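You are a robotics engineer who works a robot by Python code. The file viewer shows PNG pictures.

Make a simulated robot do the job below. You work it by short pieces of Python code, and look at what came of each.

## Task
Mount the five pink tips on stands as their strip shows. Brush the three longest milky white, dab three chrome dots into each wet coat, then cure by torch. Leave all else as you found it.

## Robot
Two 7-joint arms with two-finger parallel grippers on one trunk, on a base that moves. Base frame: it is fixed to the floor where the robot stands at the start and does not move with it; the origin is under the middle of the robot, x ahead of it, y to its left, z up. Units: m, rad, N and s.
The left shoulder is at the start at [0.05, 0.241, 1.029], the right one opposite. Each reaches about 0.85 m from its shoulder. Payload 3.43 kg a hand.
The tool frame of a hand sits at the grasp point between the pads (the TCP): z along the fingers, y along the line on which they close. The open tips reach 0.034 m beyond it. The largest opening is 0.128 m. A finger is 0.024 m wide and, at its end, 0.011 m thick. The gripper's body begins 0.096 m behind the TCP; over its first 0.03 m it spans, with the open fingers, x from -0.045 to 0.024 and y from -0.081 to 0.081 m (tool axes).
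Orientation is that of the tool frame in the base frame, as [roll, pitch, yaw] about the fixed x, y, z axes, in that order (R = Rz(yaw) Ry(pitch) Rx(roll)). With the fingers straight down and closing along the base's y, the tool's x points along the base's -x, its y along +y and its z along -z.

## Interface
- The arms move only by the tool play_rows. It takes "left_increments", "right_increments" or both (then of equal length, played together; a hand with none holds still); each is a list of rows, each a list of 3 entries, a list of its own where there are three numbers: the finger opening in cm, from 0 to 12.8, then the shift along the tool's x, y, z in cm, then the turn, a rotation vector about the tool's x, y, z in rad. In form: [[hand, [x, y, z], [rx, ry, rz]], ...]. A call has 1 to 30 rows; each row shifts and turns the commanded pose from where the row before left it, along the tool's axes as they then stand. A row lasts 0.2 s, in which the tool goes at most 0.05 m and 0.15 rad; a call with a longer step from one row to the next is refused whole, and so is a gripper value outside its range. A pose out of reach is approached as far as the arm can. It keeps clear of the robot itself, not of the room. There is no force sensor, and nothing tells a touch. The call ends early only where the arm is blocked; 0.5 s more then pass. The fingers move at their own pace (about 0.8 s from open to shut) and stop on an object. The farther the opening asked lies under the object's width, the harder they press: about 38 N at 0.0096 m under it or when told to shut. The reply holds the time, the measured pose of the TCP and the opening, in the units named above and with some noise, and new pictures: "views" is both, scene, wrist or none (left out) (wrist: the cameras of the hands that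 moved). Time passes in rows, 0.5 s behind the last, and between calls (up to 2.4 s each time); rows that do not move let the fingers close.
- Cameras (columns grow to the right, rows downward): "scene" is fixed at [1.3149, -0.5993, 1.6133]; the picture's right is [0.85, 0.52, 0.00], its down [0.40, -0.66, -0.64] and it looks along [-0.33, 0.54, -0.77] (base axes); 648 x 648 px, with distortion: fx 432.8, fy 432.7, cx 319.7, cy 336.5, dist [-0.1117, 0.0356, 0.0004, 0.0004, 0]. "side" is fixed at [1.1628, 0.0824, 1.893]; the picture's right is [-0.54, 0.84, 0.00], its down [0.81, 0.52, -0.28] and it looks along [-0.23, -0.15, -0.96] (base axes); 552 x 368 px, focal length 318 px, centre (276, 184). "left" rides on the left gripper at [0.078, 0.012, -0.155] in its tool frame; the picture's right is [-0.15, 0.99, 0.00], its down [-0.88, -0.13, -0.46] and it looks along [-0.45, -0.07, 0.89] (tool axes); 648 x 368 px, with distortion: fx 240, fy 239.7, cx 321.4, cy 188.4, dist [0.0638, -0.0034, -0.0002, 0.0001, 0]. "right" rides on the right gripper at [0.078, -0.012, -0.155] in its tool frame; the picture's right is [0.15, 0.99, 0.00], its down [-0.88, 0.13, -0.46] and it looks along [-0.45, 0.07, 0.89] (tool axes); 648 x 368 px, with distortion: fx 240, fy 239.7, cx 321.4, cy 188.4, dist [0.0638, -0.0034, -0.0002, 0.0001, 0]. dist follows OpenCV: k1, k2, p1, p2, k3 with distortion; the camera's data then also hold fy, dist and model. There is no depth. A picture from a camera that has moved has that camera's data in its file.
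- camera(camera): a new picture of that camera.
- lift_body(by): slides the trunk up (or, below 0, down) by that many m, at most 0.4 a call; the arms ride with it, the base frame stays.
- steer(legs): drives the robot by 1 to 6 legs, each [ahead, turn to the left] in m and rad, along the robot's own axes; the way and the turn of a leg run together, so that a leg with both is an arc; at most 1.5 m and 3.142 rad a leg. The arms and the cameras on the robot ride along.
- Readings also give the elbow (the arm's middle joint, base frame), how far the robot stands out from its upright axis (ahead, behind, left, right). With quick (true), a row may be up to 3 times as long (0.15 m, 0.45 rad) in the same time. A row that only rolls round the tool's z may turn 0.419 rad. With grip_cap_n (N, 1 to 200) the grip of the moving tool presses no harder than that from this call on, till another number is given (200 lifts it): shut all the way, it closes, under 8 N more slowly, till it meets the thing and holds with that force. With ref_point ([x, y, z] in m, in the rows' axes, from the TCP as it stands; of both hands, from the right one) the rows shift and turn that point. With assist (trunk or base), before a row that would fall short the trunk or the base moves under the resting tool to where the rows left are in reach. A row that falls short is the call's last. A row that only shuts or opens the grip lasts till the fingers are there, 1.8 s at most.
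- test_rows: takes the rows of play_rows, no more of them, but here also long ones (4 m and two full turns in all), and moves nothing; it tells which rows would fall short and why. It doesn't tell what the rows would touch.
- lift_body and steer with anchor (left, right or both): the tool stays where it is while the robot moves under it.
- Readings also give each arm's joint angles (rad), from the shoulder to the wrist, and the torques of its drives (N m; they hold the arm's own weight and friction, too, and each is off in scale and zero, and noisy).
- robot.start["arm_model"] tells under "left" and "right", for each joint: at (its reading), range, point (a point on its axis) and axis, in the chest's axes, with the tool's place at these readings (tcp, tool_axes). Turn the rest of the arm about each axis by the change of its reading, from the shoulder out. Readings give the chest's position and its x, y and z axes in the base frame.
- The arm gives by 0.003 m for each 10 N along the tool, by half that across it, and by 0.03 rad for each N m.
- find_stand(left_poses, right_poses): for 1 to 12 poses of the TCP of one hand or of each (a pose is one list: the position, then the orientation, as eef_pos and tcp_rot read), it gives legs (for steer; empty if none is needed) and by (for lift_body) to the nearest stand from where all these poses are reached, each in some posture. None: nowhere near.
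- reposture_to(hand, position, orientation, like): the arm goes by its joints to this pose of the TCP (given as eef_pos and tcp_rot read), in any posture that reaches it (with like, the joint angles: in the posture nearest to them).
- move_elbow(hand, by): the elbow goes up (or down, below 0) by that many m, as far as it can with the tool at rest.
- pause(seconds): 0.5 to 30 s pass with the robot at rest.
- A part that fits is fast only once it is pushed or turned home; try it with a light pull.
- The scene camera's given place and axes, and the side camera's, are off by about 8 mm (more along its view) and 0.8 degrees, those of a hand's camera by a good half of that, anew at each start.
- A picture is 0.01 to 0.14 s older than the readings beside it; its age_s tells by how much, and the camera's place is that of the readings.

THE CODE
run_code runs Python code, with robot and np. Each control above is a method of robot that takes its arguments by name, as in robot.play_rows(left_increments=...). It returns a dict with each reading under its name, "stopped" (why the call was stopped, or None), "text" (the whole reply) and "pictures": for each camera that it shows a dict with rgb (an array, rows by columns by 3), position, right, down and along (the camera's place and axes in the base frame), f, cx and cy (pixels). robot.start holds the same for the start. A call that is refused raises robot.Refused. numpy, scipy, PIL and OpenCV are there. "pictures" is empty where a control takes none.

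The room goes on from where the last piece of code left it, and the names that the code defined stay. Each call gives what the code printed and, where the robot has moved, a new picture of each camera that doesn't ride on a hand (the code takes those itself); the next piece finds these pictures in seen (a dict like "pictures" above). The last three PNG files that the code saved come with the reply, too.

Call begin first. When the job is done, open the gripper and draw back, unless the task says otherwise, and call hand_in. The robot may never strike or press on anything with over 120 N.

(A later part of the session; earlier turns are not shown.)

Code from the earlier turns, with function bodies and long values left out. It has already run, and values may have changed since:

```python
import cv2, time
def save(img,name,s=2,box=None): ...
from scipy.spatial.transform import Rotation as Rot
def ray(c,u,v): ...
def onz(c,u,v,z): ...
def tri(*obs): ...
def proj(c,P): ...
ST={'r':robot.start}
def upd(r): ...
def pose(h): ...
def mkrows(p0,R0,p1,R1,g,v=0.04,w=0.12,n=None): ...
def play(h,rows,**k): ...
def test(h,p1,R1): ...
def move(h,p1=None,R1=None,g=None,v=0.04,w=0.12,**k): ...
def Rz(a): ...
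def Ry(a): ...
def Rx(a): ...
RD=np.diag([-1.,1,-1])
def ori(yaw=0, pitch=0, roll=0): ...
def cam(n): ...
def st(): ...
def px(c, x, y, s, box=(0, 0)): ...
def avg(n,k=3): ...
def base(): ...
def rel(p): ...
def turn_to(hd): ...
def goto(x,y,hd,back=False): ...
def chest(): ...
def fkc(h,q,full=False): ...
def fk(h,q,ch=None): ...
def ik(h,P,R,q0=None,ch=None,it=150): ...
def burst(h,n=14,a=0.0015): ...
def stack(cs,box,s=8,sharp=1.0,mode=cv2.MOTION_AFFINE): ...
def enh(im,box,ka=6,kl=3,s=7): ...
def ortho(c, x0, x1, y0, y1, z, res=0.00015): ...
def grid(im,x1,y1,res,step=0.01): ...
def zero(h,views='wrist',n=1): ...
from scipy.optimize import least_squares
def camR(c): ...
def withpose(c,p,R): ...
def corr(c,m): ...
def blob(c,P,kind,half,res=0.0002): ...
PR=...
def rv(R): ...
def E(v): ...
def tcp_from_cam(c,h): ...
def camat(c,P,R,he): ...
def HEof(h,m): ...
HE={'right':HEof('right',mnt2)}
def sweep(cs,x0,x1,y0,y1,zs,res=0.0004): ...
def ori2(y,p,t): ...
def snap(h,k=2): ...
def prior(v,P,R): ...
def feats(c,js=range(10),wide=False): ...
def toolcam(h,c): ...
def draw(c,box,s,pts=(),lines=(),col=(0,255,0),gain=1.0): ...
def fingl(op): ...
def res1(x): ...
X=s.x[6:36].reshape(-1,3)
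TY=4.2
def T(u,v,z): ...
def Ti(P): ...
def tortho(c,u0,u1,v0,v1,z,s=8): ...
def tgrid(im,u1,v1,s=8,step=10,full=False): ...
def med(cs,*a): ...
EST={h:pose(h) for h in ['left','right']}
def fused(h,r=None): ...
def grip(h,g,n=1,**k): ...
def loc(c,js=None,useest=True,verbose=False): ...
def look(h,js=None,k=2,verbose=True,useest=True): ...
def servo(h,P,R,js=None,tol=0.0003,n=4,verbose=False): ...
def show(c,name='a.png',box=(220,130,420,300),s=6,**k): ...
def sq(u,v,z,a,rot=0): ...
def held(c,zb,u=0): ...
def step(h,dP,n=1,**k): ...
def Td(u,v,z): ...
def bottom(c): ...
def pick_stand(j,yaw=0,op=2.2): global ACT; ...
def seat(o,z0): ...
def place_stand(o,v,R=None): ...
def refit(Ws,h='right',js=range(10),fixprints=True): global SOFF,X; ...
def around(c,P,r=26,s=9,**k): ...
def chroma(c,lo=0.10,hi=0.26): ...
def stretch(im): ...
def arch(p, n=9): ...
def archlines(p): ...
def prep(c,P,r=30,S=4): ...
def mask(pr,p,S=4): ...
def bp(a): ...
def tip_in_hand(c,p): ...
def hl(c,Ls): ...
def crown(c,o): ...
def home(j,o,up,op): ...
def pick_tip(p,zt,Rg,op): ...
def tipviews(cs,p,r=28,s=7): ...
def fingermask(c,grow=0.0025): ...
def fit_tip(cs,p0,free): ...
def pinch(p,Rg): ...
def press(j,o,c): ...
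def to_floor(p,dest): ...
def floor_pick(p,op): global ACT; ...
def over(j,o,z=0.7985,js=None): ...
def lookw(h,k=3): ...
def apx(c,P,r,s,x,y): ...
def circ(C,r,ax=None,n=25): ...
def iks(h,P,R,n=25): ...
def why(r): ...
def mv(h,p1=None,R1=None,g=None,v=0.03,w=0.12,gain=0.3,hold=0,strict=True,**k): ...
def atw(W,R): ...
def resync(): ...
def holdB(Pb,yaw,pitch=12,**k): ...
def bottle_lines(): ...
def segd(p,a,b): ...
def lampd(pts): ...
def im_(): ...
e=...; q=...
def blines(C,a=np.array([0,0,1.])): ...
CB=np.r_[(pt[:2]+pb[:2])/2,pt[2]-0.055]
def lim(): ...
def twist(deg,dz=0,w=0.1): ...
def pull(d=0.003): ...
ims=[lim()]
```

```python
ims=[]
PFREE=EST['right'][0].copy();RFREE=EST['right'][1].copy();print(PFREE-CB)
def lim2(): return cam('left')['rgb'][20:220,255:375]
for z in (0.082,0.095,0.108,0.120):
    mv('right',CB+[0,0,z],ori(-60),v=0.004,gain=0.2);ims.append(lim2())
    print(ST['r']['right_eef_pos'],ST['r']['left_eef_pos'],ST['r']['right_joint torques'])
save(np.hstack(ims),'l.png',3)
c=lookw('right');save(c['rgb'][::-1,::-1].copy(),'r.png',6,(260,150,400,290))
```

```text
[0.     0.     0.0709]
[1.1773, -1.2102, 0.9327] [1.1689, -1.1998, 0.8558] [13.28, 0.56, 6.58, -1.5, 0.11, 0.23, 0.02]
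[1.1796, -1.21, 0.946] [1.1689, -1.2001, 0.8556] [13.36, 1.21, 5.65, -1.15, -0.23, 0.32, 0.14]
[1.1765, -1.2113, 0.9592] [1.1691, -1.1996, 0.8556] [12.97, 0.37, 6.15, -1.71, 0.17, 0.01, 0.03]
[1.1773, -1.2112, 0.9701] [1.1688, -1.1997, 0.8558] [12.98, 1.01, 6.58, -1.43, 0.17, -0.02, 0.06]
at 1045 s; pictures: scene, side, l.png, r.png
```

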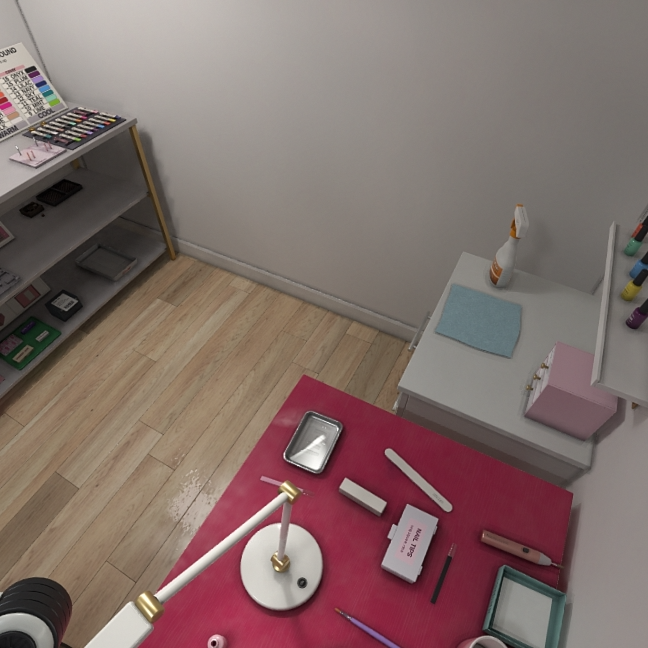

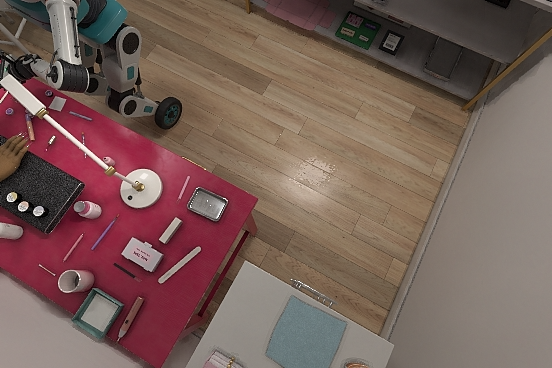

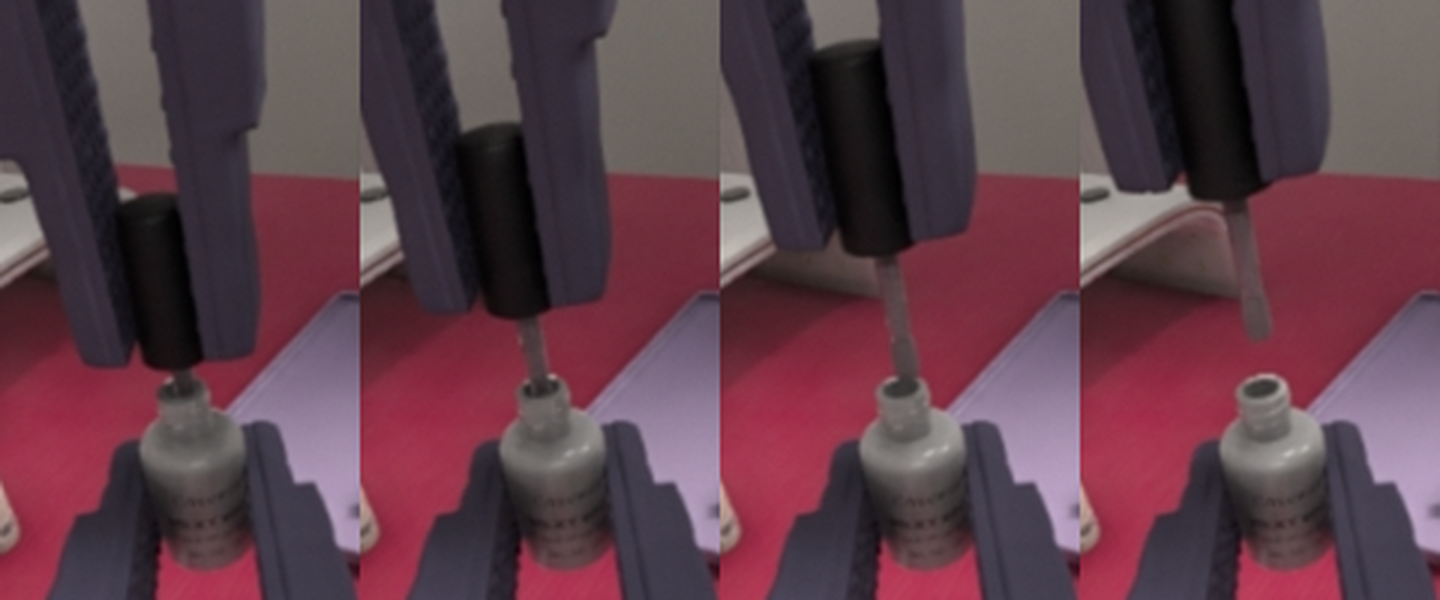

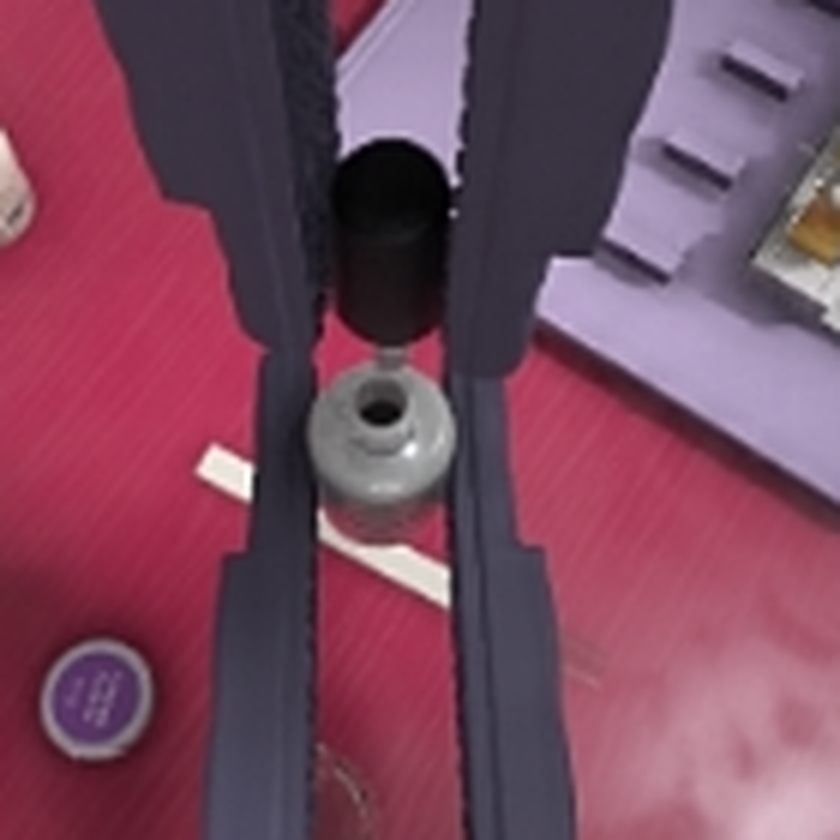

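```python
def lsnap(k=4):
    cs=[robot.camera(camera='left')['pictures']['left'] for i in range(k)]
    c=dict(cs[0]);c['rgb']=np.mean([x['rgb'] for x in cs],0).round().astype(np.uint8);return c
print(HE.keys(), HE['right'])
OB=[]
for yaw in (-60,-15,30,-105,-150,-195,-240):
    mv('right',CB+[0,0,0.120],ori(yaw),w=0.14,gain=0.2)
    c=lookw('right');OB.append((yaw,c,lsnap()))
save(np.hstack([o[2]['rgb'][60:170,295:350] for o in OB]),'l.png',4)
save(np.hstack([o[1]['rgb'][::-1,::-1][165:235,305:345] for o in OB]),'r.png',5.5)
```

```text
dict_keys(['right']) (array([ 0.0782, -0.0113, -0.1572]), array([[ 0.1462, -0.8827, -0.4467],
       [ 0.9892,  0.133 ,  0.0609],
       [ 0.0056, -0.4508,  0.8926]]))
at 1061 s; pictures: scene, side, l.png, r.png
```

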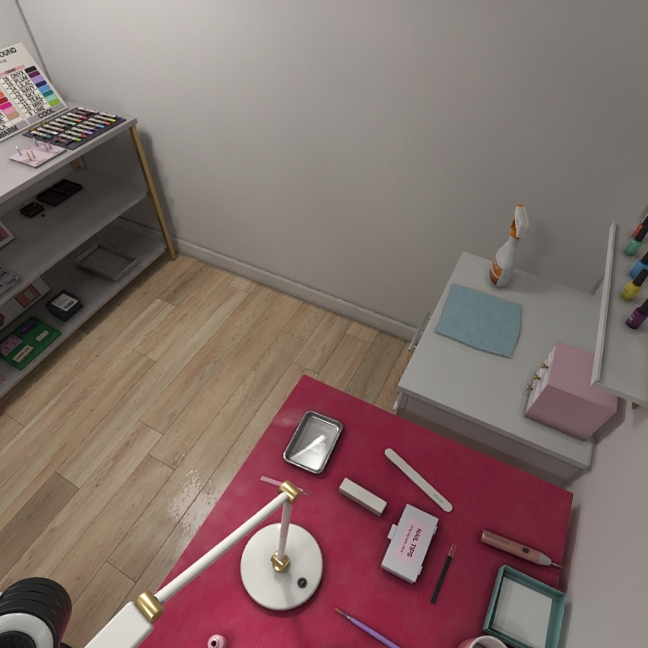

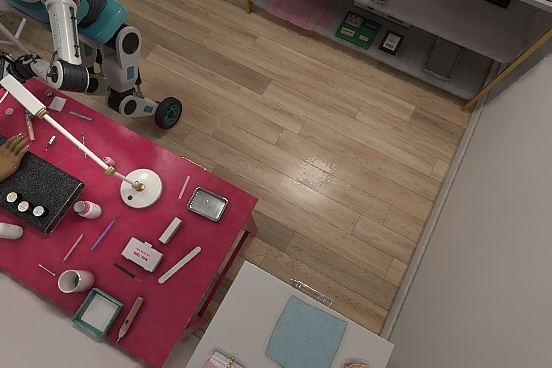

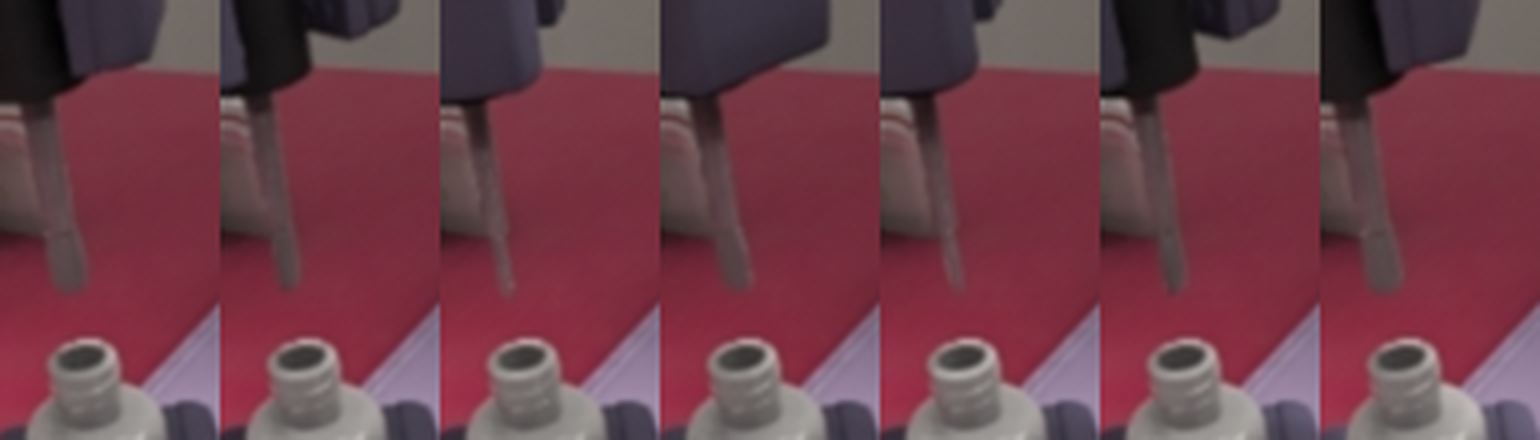

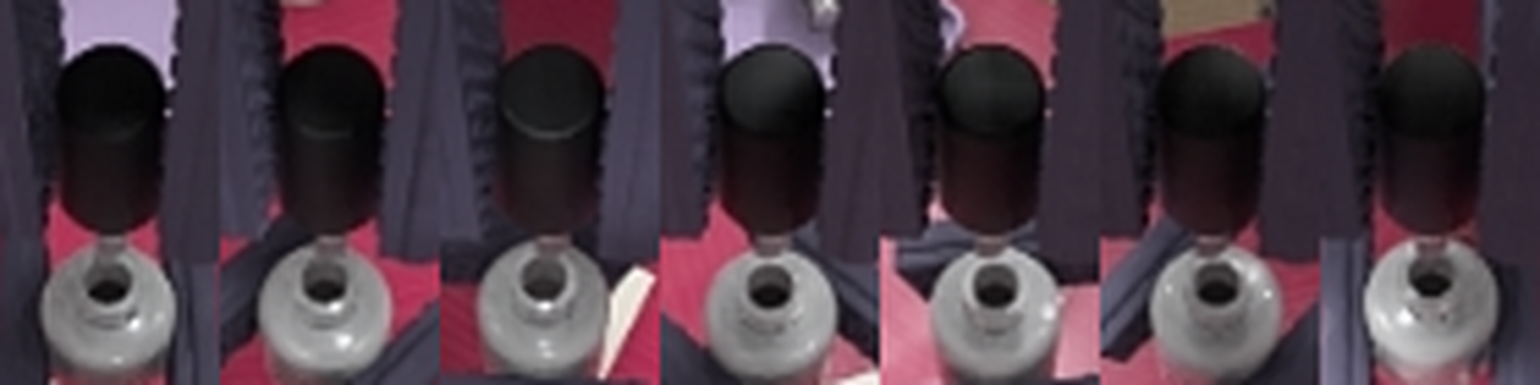

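```python
LC=dict(OB[0][2]);LC['rgb']=np.mean([o[2]['rgb'] for o in OB],0).astype(np.uint8)
print(LC['position'],LC['along'])
print(feats(LC),proj(LC,X))
def ldraw(c,box,s,pts=(),lines=(),gain=1.0,col=(0,255,0)):
    x0,y0,x1,y1=box
    im=cv2.resize(np.ascontiguousarray(c['rgb'][y0:y1,x0:x1]),None,fx=s,fy=s,interpolation=cv2.INTER_CUBIC)
    if gain!=1: im=np.clip(im.astype(float)*gain,0,255).astype(np.uint8)
    def f(P):
        u,v=proj(c,np.array(P,float));return (int(round((u-x0+0.5)*s-0.5)),int(round((v-y0+0.5)*s-0.5)))
    for P in pts: cv2.circle(im,f(P),2,col,-1)
    for L in lines:
        for a,b in zip(L[:-1],L[1:]): cv2.line(im,f(a),f(b),col,1,cv2.LINE_AA)
    return im
def lpx(x,y,s,box): return (x+0.5)/s-0.5+box[0],(y+0.5)/s-0.5+box[1]
save(ldraw(LC,(390,100,500,210),9,pts=X,gain=1.3),'l.png',1)
NK=CB+[0,0,0.033]
save(np.hstack([around(o[1],NK,14,8,gain=1.3) for o in OB]),'r.png',1)
save(np.hstack([ldraw(o[2],(303,105,327,165),9,gain=1.8) for o in OB]),'l2.png',1)
```

```text
[ 1.0762 -1.1053  0.97  ] [ 0.5257 -0.5283 -0.6668]
[] [[451.4229 183.7746]
 [456.7913 168.8738]
 [461.457  155.7047]
 [465.8163 143.7999]
 [469.8033 133.0102]
 [430.1449 155.1962]
 [437.735  142.3903]
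 [445.2779 129.8219]
 [451.4864 118.7535]
 [457.7554 108.7511]]
at 1061 s; pictures: l.png, r.png, l2.png
```

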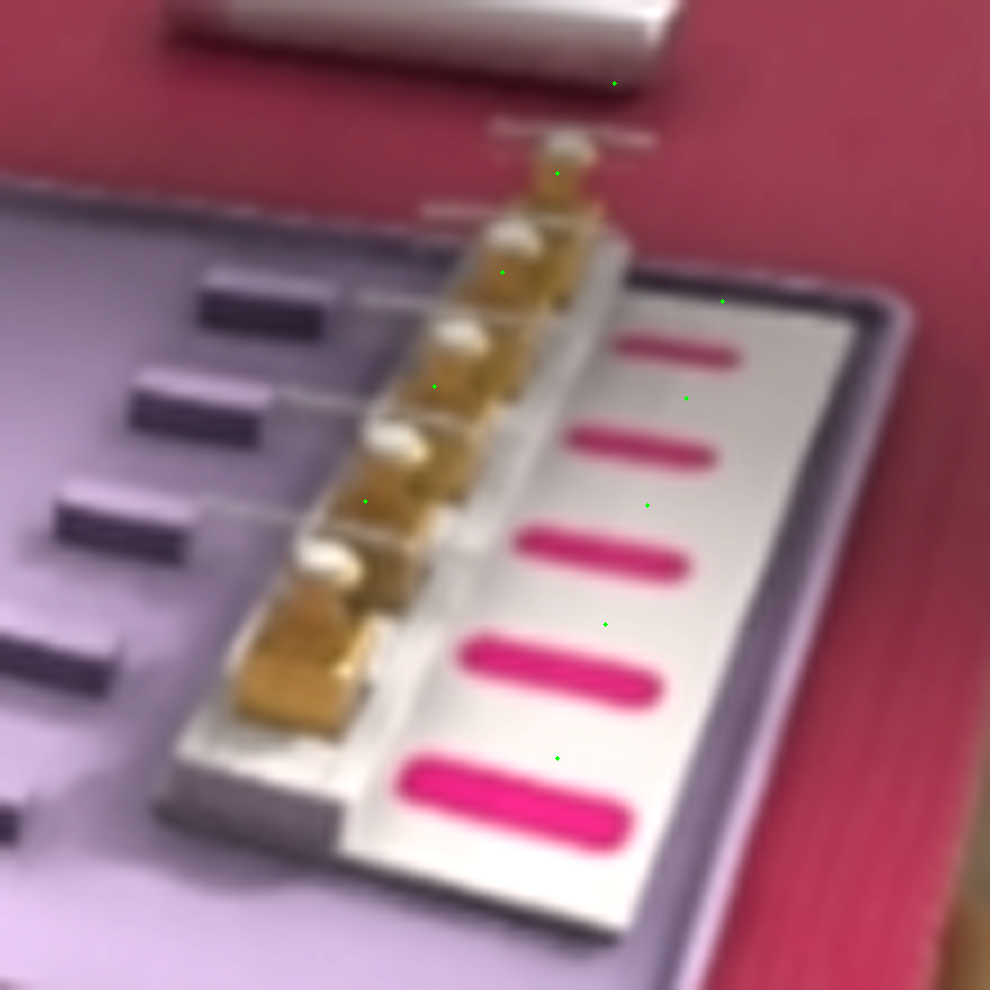

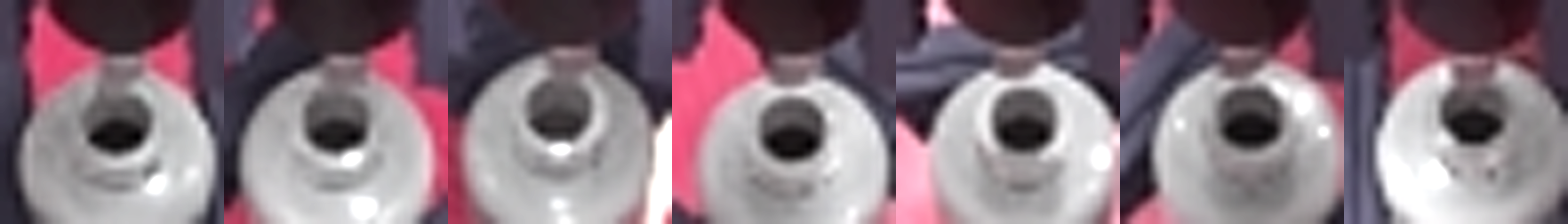

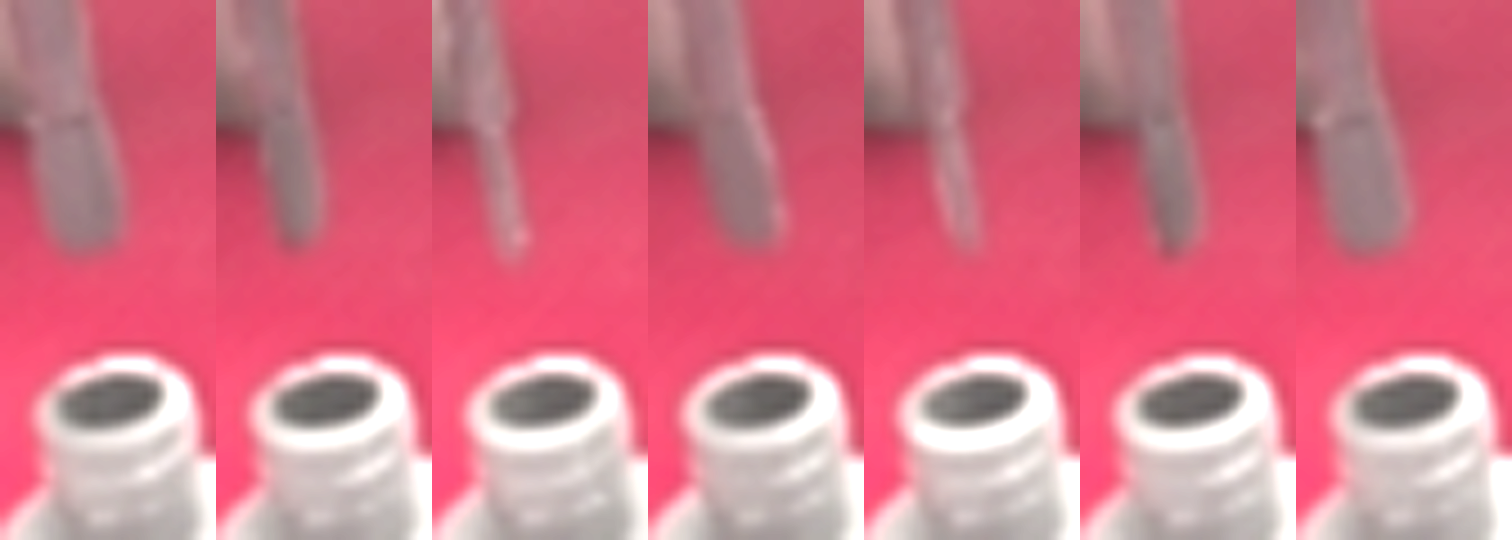

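```python
LXo=np.array([lpx(x,y,9,(390,100)) for x,y in [(514,803),(560,672),(602,555),(641,448),(677,353),(330,557),(395,439),(459,332),(512,234),(568,146)]])
Lneck=np.array(lpx(110,400,9,(303,105)))
Rneck=[np.array(apx(o[1],NK,14,8,*p)[1:]) for o,p in zip(OB,[(120,124),(113,120),(110,108),(119,128),(125,118),(131,116),(131,113)])]
Ltip=[np.array(lpx(*p,9,(303,105))) for p in [(85,254),(81,250),(82,262),(108,249),(102,251),(94,258),(73,256)]]
Rtip=np.mean([apx(OB[4][1],NK,14,8,122,76)[1:],apx(OB[3][1],NK,14,8,119,84)[1:]],0);print(Rtip,apx(OB[4][1],NK,14,8,122,76)[1:])
p0=np.array(LC['position']);R0=Rot.from_matrix(camR(LC)).as_matrix()
def f(x):
    lc=withpose(LC,p0+x[:3],R0@E(x[3:6]));nk=NK+x[6:9];bt=np.array([0,0,0.072])+x[9:12];D=x[12:].reshape(-1,3)
    o=[x[:3]/0.005,x[3:6]/0.01,D.ravel()/0.0005,((proj(lc,X)-LXo)/np.r_[[0.2]*5,[0.4]*5][:,None]).ravel(),(proj(lc,nk)-Lneck)/0.2]
    for i,ob in enumerate(OB):
        c=ob[1];P=c['Pt']+D[i];R=c['Rt'];cc=camat(c,P,R,HE['right'])
        o+=[(proj(cc,nk)-Rneck[i])/0.25,(proj(lc,P+R@bt)-Ltip[i])/0.4]
    o+=[(proj(toolcam('right',OB[0][1]),bt)-Rtip)/0.6]
    return np.concatenate(o)
s=least_squares(f,np.zeros(33),x_scale=0.001);x=s.x
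print(np.sqrt((s.fun**2).mean()),x[:6],'neck',NK+x[6:9]-CB,'bt',x[9:12]+[0,0,0.072]);print((x[12:].reshape(-1,3)*1000).round(1))
print(np.sqrt(np.diag(np.linalg.inv(s.jac.T@s.jac)))[:12]*1000)
print(s.fun[27:49].round(1))
NECK=NK+x[6:9];BT=x[9:12]+[0,0,0.072];LP=(p0+x[:3],R0@E(x[3:6]))
PLm,RLm=fused('left');HE['left']=(RLm.T@(LP[0]-PLm),RLm.T@LP[1]);print(HE['left'])
NECKL=RLm.T@(NECK-PLm)
```

```text
[322.375  155.9375] (322.1875, 155.9375)
0.6128677764503155 [-0.0031  0.002   0.0091  0.0072  0.0029  0.0037] neck [-0.0001  0.0009  0.0341] bt [-0.0009 -0.0003  0.0732]
[[ 0.2  0.3  0.1]
 [ 0.2  0.1 -0.3]
 [-0.1 -0.4 -0.7]
 [-0.2 -0.2 -0. ]
 [ 0.2  0.2  0. ]
 [ 0.2 -0.1  0.3]
 [-0.5  0.1  0.5]]
[1.1558 0.6927 1.0265 3.0174 2.9334 2.5629 0.2104 0.2104 0.5859 0.2341 0.1746 0.6168]
[-0.1  0.2  0.7 -0.2  0.3 -0.2  0.   0.5 -0.3 -0.  -1.1 -0.2 -0.6  1.  -0.1 -0.3  0.4 -0.5  0.1 -0.8 -1.1  0.1]
(array([ 0.0845,  0.0116, -0.1623]), array([[-0.1487, -0.8831, -0.445 ],
       [ 0.9889, -0.1356, -0.0614],
       [-0.0061, -0.4492,  0.8934]]))
at 1061 s; pictures: none, as the robot has not moved
```

```python
def bt_to(P,R,**k): return mv('right',np.array(P)-R@BT,R,**k)
def btpos(): P,R=EST['right'];return P+R@BT
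def RB(lean=25,roll=0): return Rz(TY)@Rx(roll)@Ry(lean)@RD
def lcam(k=3): return withpose(lsnap(k),*LP)
print(RB()-ori(TY,-25))
mv('right',CB+[0,0,0.122],ori(TY),w=0.14)
q,e,pts=ik('right',T(1.4,60.6,0.804)-RB()@BT,RB());print(q.round(2),e)
bt_to(T(1.4,90,0.89),RB(15),v=0.02)
bt_to(T(1.4,60.6,0.83),RB(),v=0.015)
bt_to(T(1.4,60.6,0.804),RB(),v=0.008,hold=1)
PR=[0,1,2,3,4]
c=look('right',PR);print(Ti(btpos()))
lc=lcam()
TP1=T(1.4,60.6,0.796)
save(np.hstack([around(c,TP1,36,9,pts=[btpos(),TP1],gain=1.3),ldraw(lc,(390,110,462,182),9,pts=[btpos(),TP1],gain=1.3)]),'r.png',1)
save(c['rgb'][::-1,::-1].copy(),'r2.png',1.5)
```

```text
[[0. 0. 0.]
 [0. 0. 0.]
 [0. 0. 0.]]
  off target right [0.1 1.  0.9] [-0.01   0.002 -0.823] ['right hand out of reach, approached as far as the arm can: row 10 (row 10: joint 3, 7 at its end (1 is at the shoulder); short by 0.001 m and 0.14 rad)']
Traceback (most recent call last):
  File "code124", line 6, in <module>
    mv('right',CB+[0,0,0.122],ori(TY),w=0.14)
    ~~^^^^^^^^^^^^^^^^^^^^^^^^^^^^^^^^^^^^^^^
  File "code85", line 12, in mv
    if strict and (np.linalg.norm(e)>0.008 or np.linalg.norm(er)>0.05 or r.get('stopped')): raise RuntimeError('off target')
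                                                                                            ^^^^^^^^^^^^^^^^^^^^^^^^^^^^^^^^
RuntimeError: off target
at 1063 s; pictures: scene, side
```

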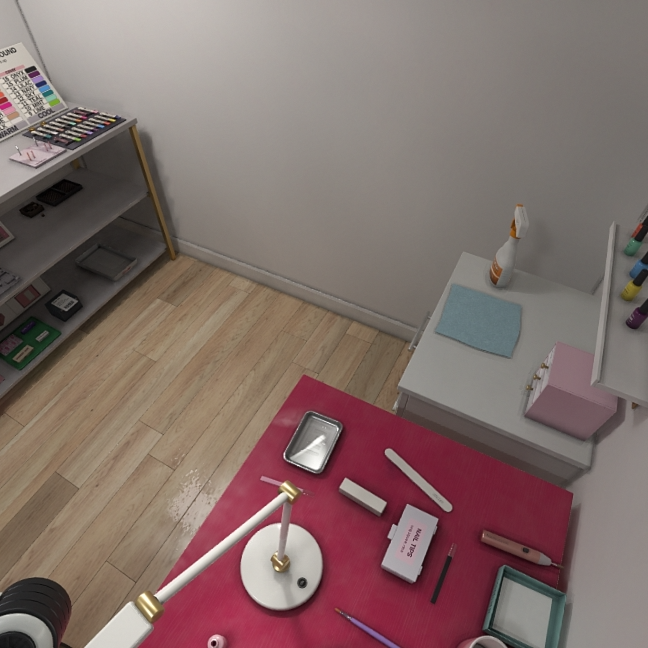

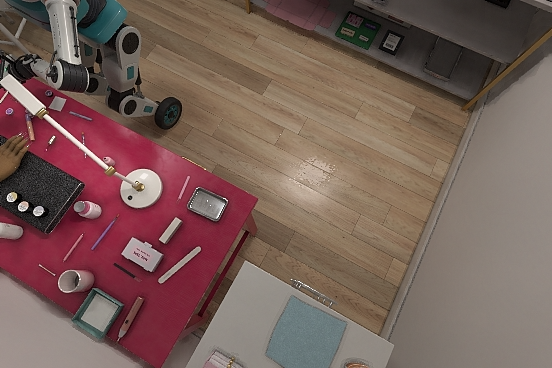

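```python
st()
r=zero('right','none',1);resync()
for yaw in (-270,-200,-120,-50):
    mv('right',CB+[0,0,0.125],ori(yaw),w=0.14,gain=1,strict=False)
mv('right',CB+[0,0,0.125],ori(TY),w=0.14,gain=1,strict=False)
c=lookw('right');print(c['q'],c['Pt']-CB)
lc=lcam();save(ldraw(lc,(280,60,360,200),6,pts=[btpos(),NECK],gain=1.3),'l.png',1)
```

```text
clock 1063.2
left_eef_pos [1.1687, -1.1996, 0.8559]
left_tcp_rot [3.134, -1.309, -0.868]
left_opening 0.0244
left_joint angles [1.279, 0.717, -2.091, 2.159, -0.726, -0.7, -1.218]
left_elbow [1.0164, -0.7547, 1.0499]
right_eef_pos [1.1781, -1.2092, 0.9756]
right_tcp_rot [3.132, 0.002, -2.245]
right_opening 0.0155
right_joint angles [2.541, -0.106, -2.55, 1.674, -0.297, 0.929, 3.023]
right_elbow [0.9976, -1.3878, 1.3747]
robot x, y, heading [0.7489, -1.1994, 0.04]
chest position [0.7504, -1.1978, 1.1304]
stands out [0.491, 0.28, 0.502, 0.297]
[ 1.888  0.318 -1.691  1.682 -1.274  1.518 -1.831] [-0.0009 -0.0001  0.1259]
at 1074 s; pictures: scene, side, l.png
```

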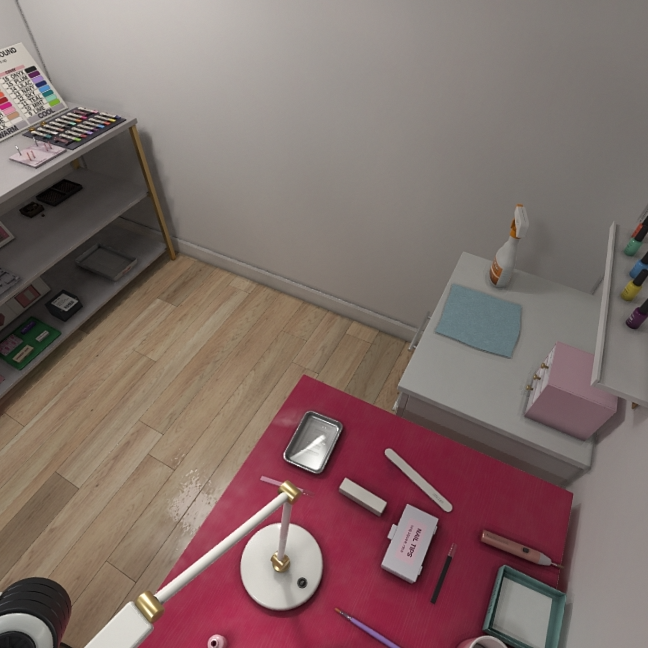

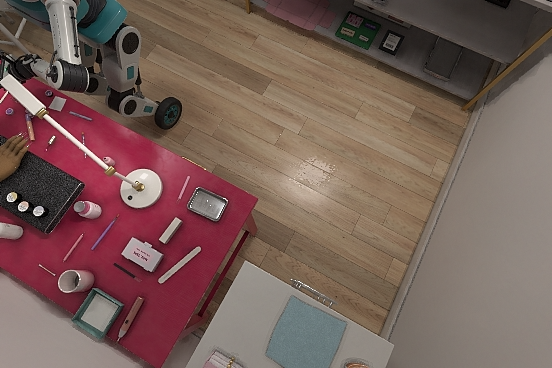

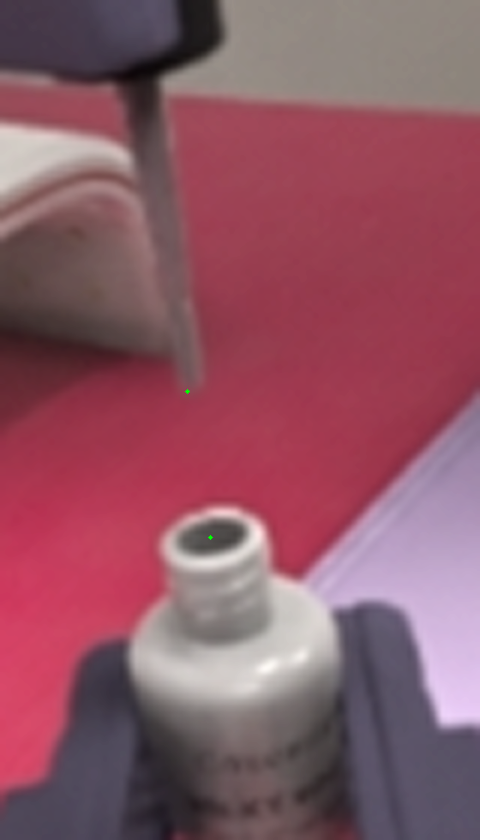

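```python
q,e,pts=ik('right',T(1.4,60.6,0.804)-RB()@BT,RB());print(q.round(2),e)
bt_to(T(1.4,90,0.89),RB(15),v=0.02)
bt_to(T(1.4,60.6,0.83),RB(),v=0.015)
bt_to(T(1.4,60.6,0.804),RB(),v=0.008,hold=1)
PR=[0,1,2,3,4]
c=look('right',PR);print(Ti(btpos()),c['q'])
lc=lcam()
TP1=T(1.4,60.6,0.796)
save(np.hstack([around(c,TP1,36,9,pts=[btpos(),TP1],gain=1.3),ldraw(lc,(390,110,462,182),9,pts=[btpos(),TP1],gain=1.3)]),'r.png',1)
save(c['rgb'][::-1,::-1].copy(),'r2.png',1.5)
```

```text
[ 1.64  0.57 -1.81  1.52 -1.16  1.64 -2.25] 1.537108077062188e-07
loc [31.738  60.8008  0.8705] est diff [ 0.08 -0.2  -0.21] feat [0, 2, 3] rms 0.67
[ 1.6589 60.6795  0.8037] [ 1.641  0.574 -1.808  1.531 -1.159  1.648 -2.253]
at 1079 s; pictures: scene, side, r.png, r2.png
```

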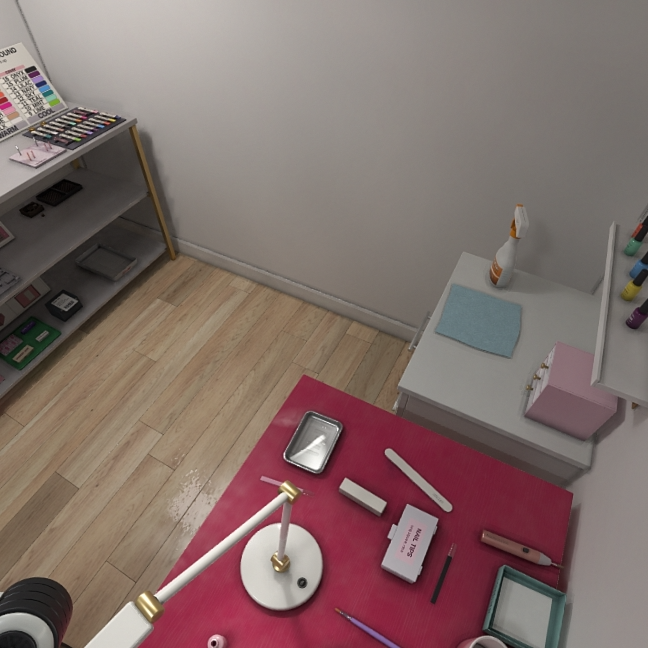

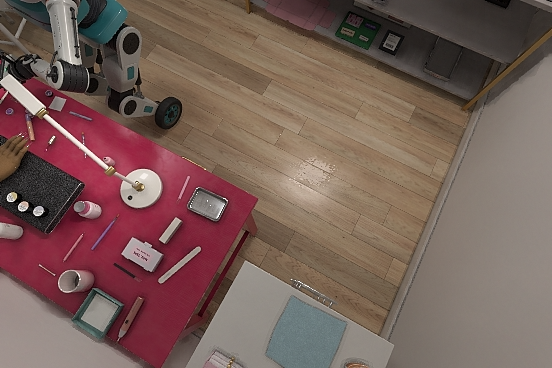

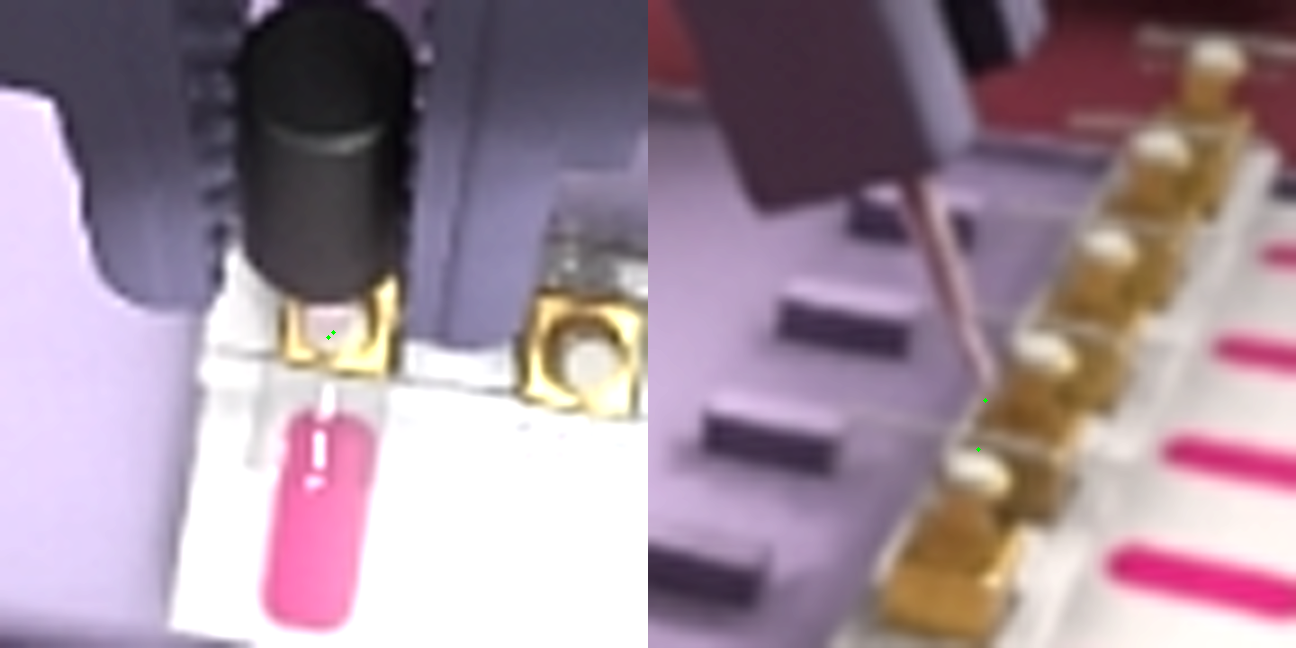

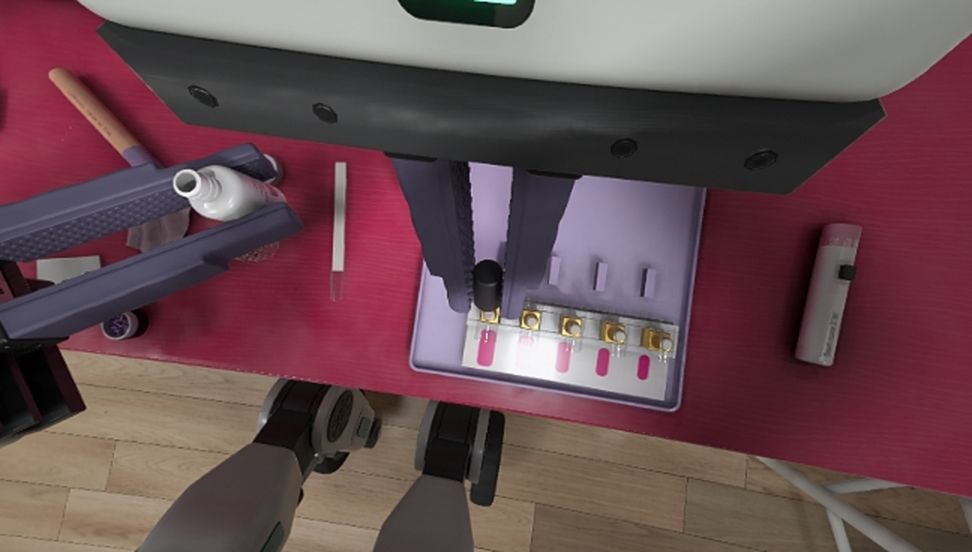

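```python
step('right',[0,0,-0.005],3)
A=[];B=[]
for i in range(6):
    step('right',[0,0,-0.001]);zc=btpos()[2]
    c=loc(snap('right',2),PR,False);lc=lcam(2)
    b=c['Pt']+c['Rt']@BT
    print(i,round(zc,4),Ti(b).round(4),c['tq'],c['nf'])
    A.append(around(c,TP1,20,6));B.append(ldraw(lc,(405,135,445,175),6,gain=1.2))
save(np.vstack([np.hstack(A),np.hstack(B)]),'r.png',1)
```

```text
0 0.7977 [ 2.0771 60.8605  0.798 ] [13.29  0.34  6.19 -0.48  0.51  0.25  0.04] [0, 2, 3]
1 0.7967 [ 2.0598 60.748   0.7963] [13.46  0.13  6.36 -0.37  0.55  0.27  0.04] [0, 2, 3]
2 0.7957 [ 2.0285 60.7437  0.7959] [12.83 -0.01  5.94 -0.54  0.38  0.15  0.06] [0, 2, 3]
3 0.7947 [ 2.0438 60.7529  0.7958] [12.17  0.1   5.78  0.03  0.27  0.    0.04] [0, 2, 3]
4 0.7937 [ 1.4225 60.5762  0.7957] [11.46  0.39  5.08 -0.17  0.21 -0.04  0.06] [0, 2, 3]
5 0.7927 [ 1.8562 60.7645  0.7957] [11.14  0.01  4.98 -0.11 -0.06 -0.36  0.09] [0, 2, 3]
at 1085 s; pictures: scene, side, r.png
```

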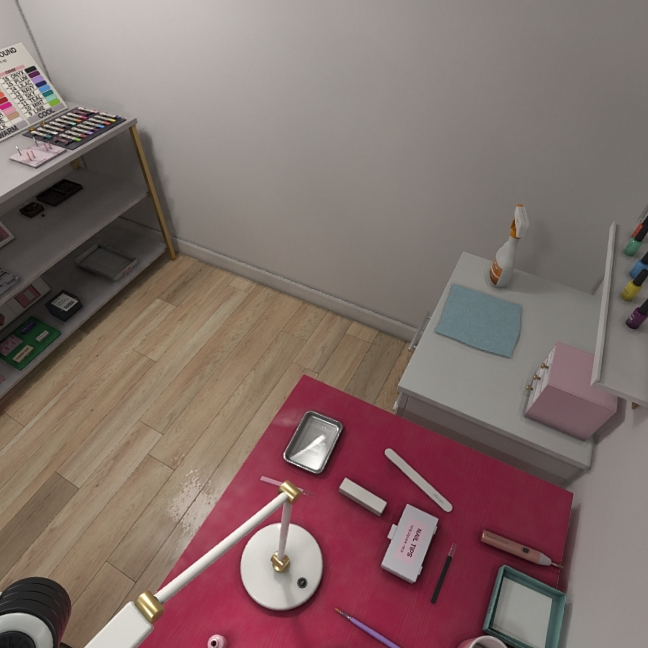

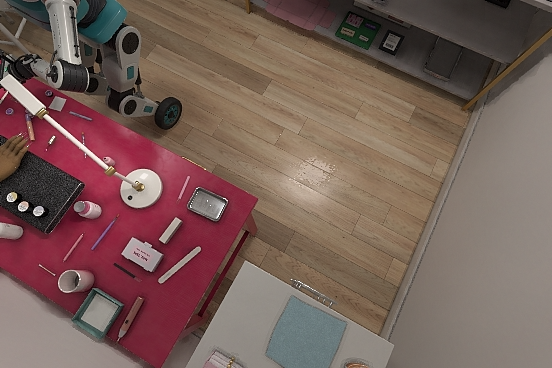

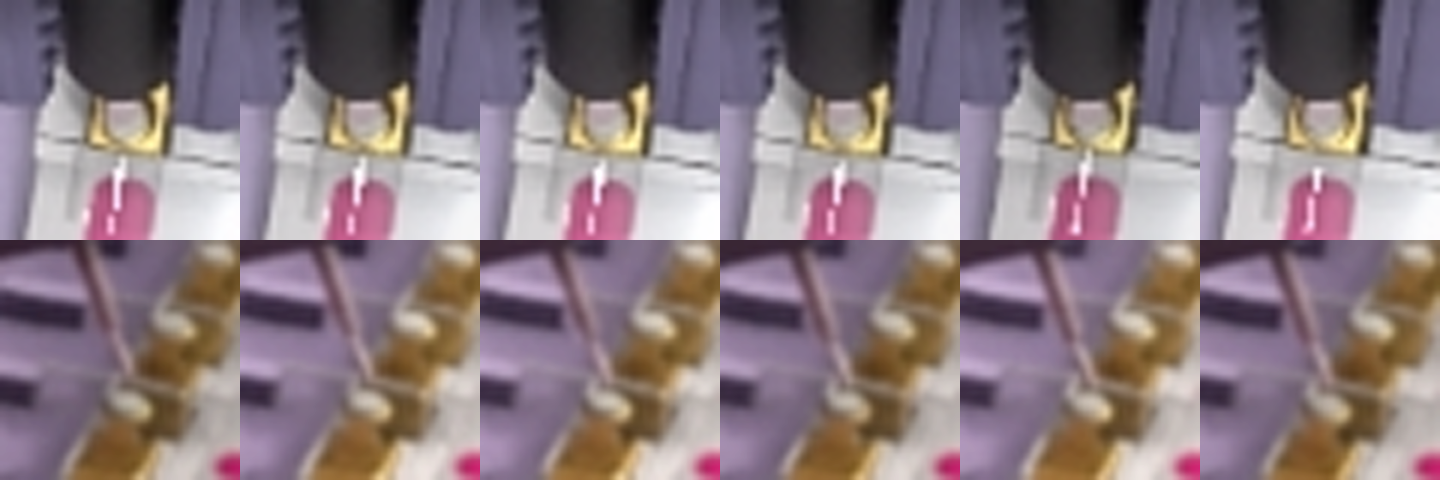

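```python
step('right',[0,0,0.008],3)
c=look('right',PR,useest=False);print(Ti(btpos()))
bt_to(T(25,60.6,0.812),RB(0),v=0.01)
bs=burst('right',12);c=look('right',PR);lc=lcam(8)
u,v=proj(c,TP1);x=int(647-u);y=int(367-v)
save(np.hstack([stack(bs,(x-30,y-30,x+30,y+30),11),ldraw(lc,(395,125,455,185),11,gain=1.2)]),'r.png',1)
```

```text
loc [31.9373 60.8137  0.8669] est diff [ 0.2   0.03 -0.6 ] feat [0, 2, 3] rms 0.94
[ 1.8768 60.7336  0.8001]
loc [24.0122 61.7178  0.886 ] est diff [-0.15  0.85  0.64] feat [0, 1, 2, 3] rms 0.62
at 1094 s; pictures: scene, side, r.png
```

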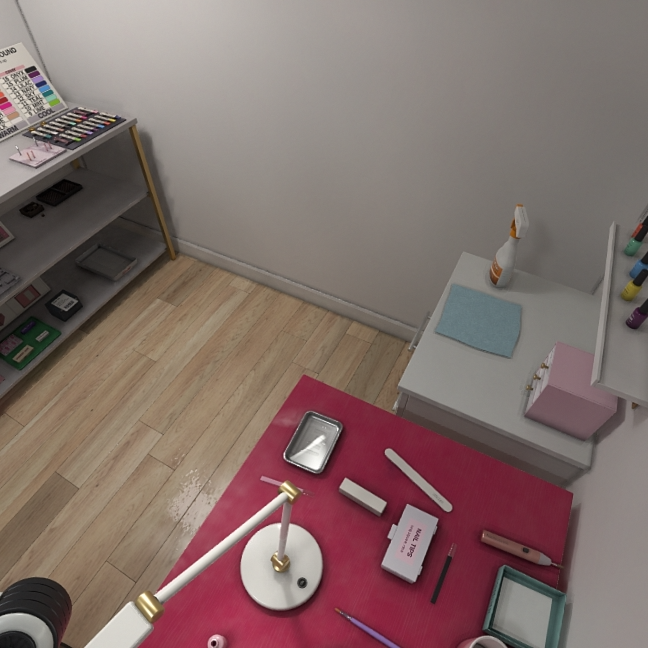

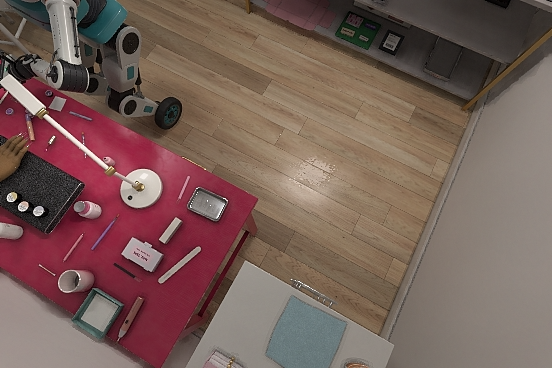

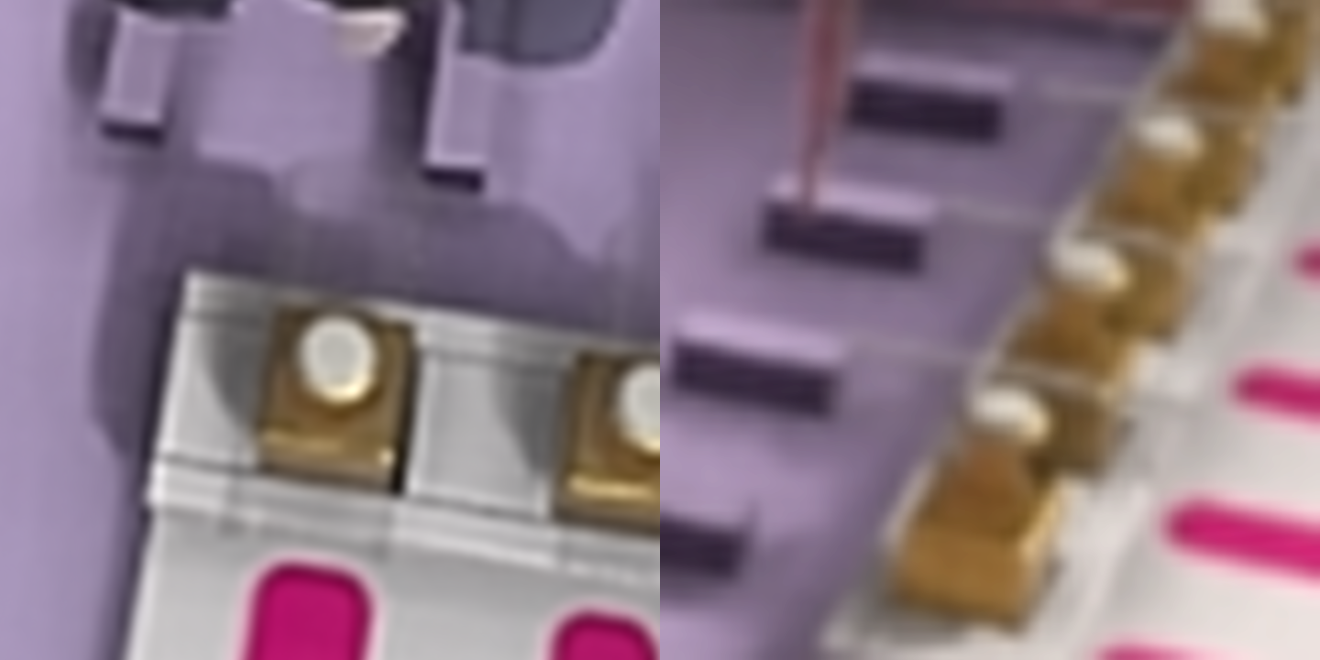

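```python
def view1(P,name='r.png',n=10,r=30,s=11,lbox=(395,125,455,185)):
    bs=burst('right',n);c=look('right',PR);lc=lcam(8)
    u,v=proj(c,P);x=int(647-u);y=int(367-v)
    save(np.hstack([stack(bs,(x-r,y-r,x+r,y+r),s),ldraw(lc,lbox,s,gain=1.2)]),name,1);return c,lc
bt_to(T(-8,60.7,0.803),RB(),v=0.008,hold=1)
c=look('right',PR)
bt_to(T(-8,60.7,0.7985),RB(),v=0.002,hold=1,gain=0)
c=look('right',PR)
bt_to(T(-8,60.7,0.7967),RB(),v=0.002,hold=1,gain=0)
c=look('right',PR,verbose=False);print(Ti(btpos()),c['tq'])
A=[];B=[]
for u in (-3,2,7):
    bt_to(T(u,60.7,0.7967),RB(),v=0.001,gain=0)
    c=look('right',PR,verbose=False);print(Ti(btpos()),c['tq']);lc=lcam(2)
    A.append(around(c,TP1,24,8));B.append(ldraw(lc,(400,130,448,178),8,gain=1.2))
save(np.vstack([np.hstack(A),np.hstack(B)]),'r0.png',1)
step('right',[0,0,0.006],2)
bt_to(T(25,60.6,0.812),RB(0),v=0.01)
view1(TP1);
```

```text
loc [21.7155 60.5735  0.8696] est diff [-0.48 -0.05 -0.27] feat [0, 2, 3] rms 0.98
loc [21.7719 60.4564  0.865 ] est diff [-0.29 -0.54 -0.24] feat [0, 2, 3] rms 0.84
[-7.3678 60.7634  0.7974] [13.06  0.95  6.24 -0.48  0.5   0.22  0.07]
[-3.7353 61.      0.7967] [12.64  0.32  5.58 -0.79 -0.05 -0.29  0.1 ]
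[ 3.322  60.6121  0.7959] [12.95 -0.09  5.53 -0.18  0.33  0.14  0.06]
[ 6.3834 60.7319  0.7965] [13.86  0.73  5.88 -0.2   0.44  0.23  0.09]
loc [24.5109 59.821   0.8854] est diff [ 0.54 -0.8   0.05] feat [0, 1, 2, 3] rms 0.68
at 1111 s; pictures: scene, side, r0.png, r.png
```

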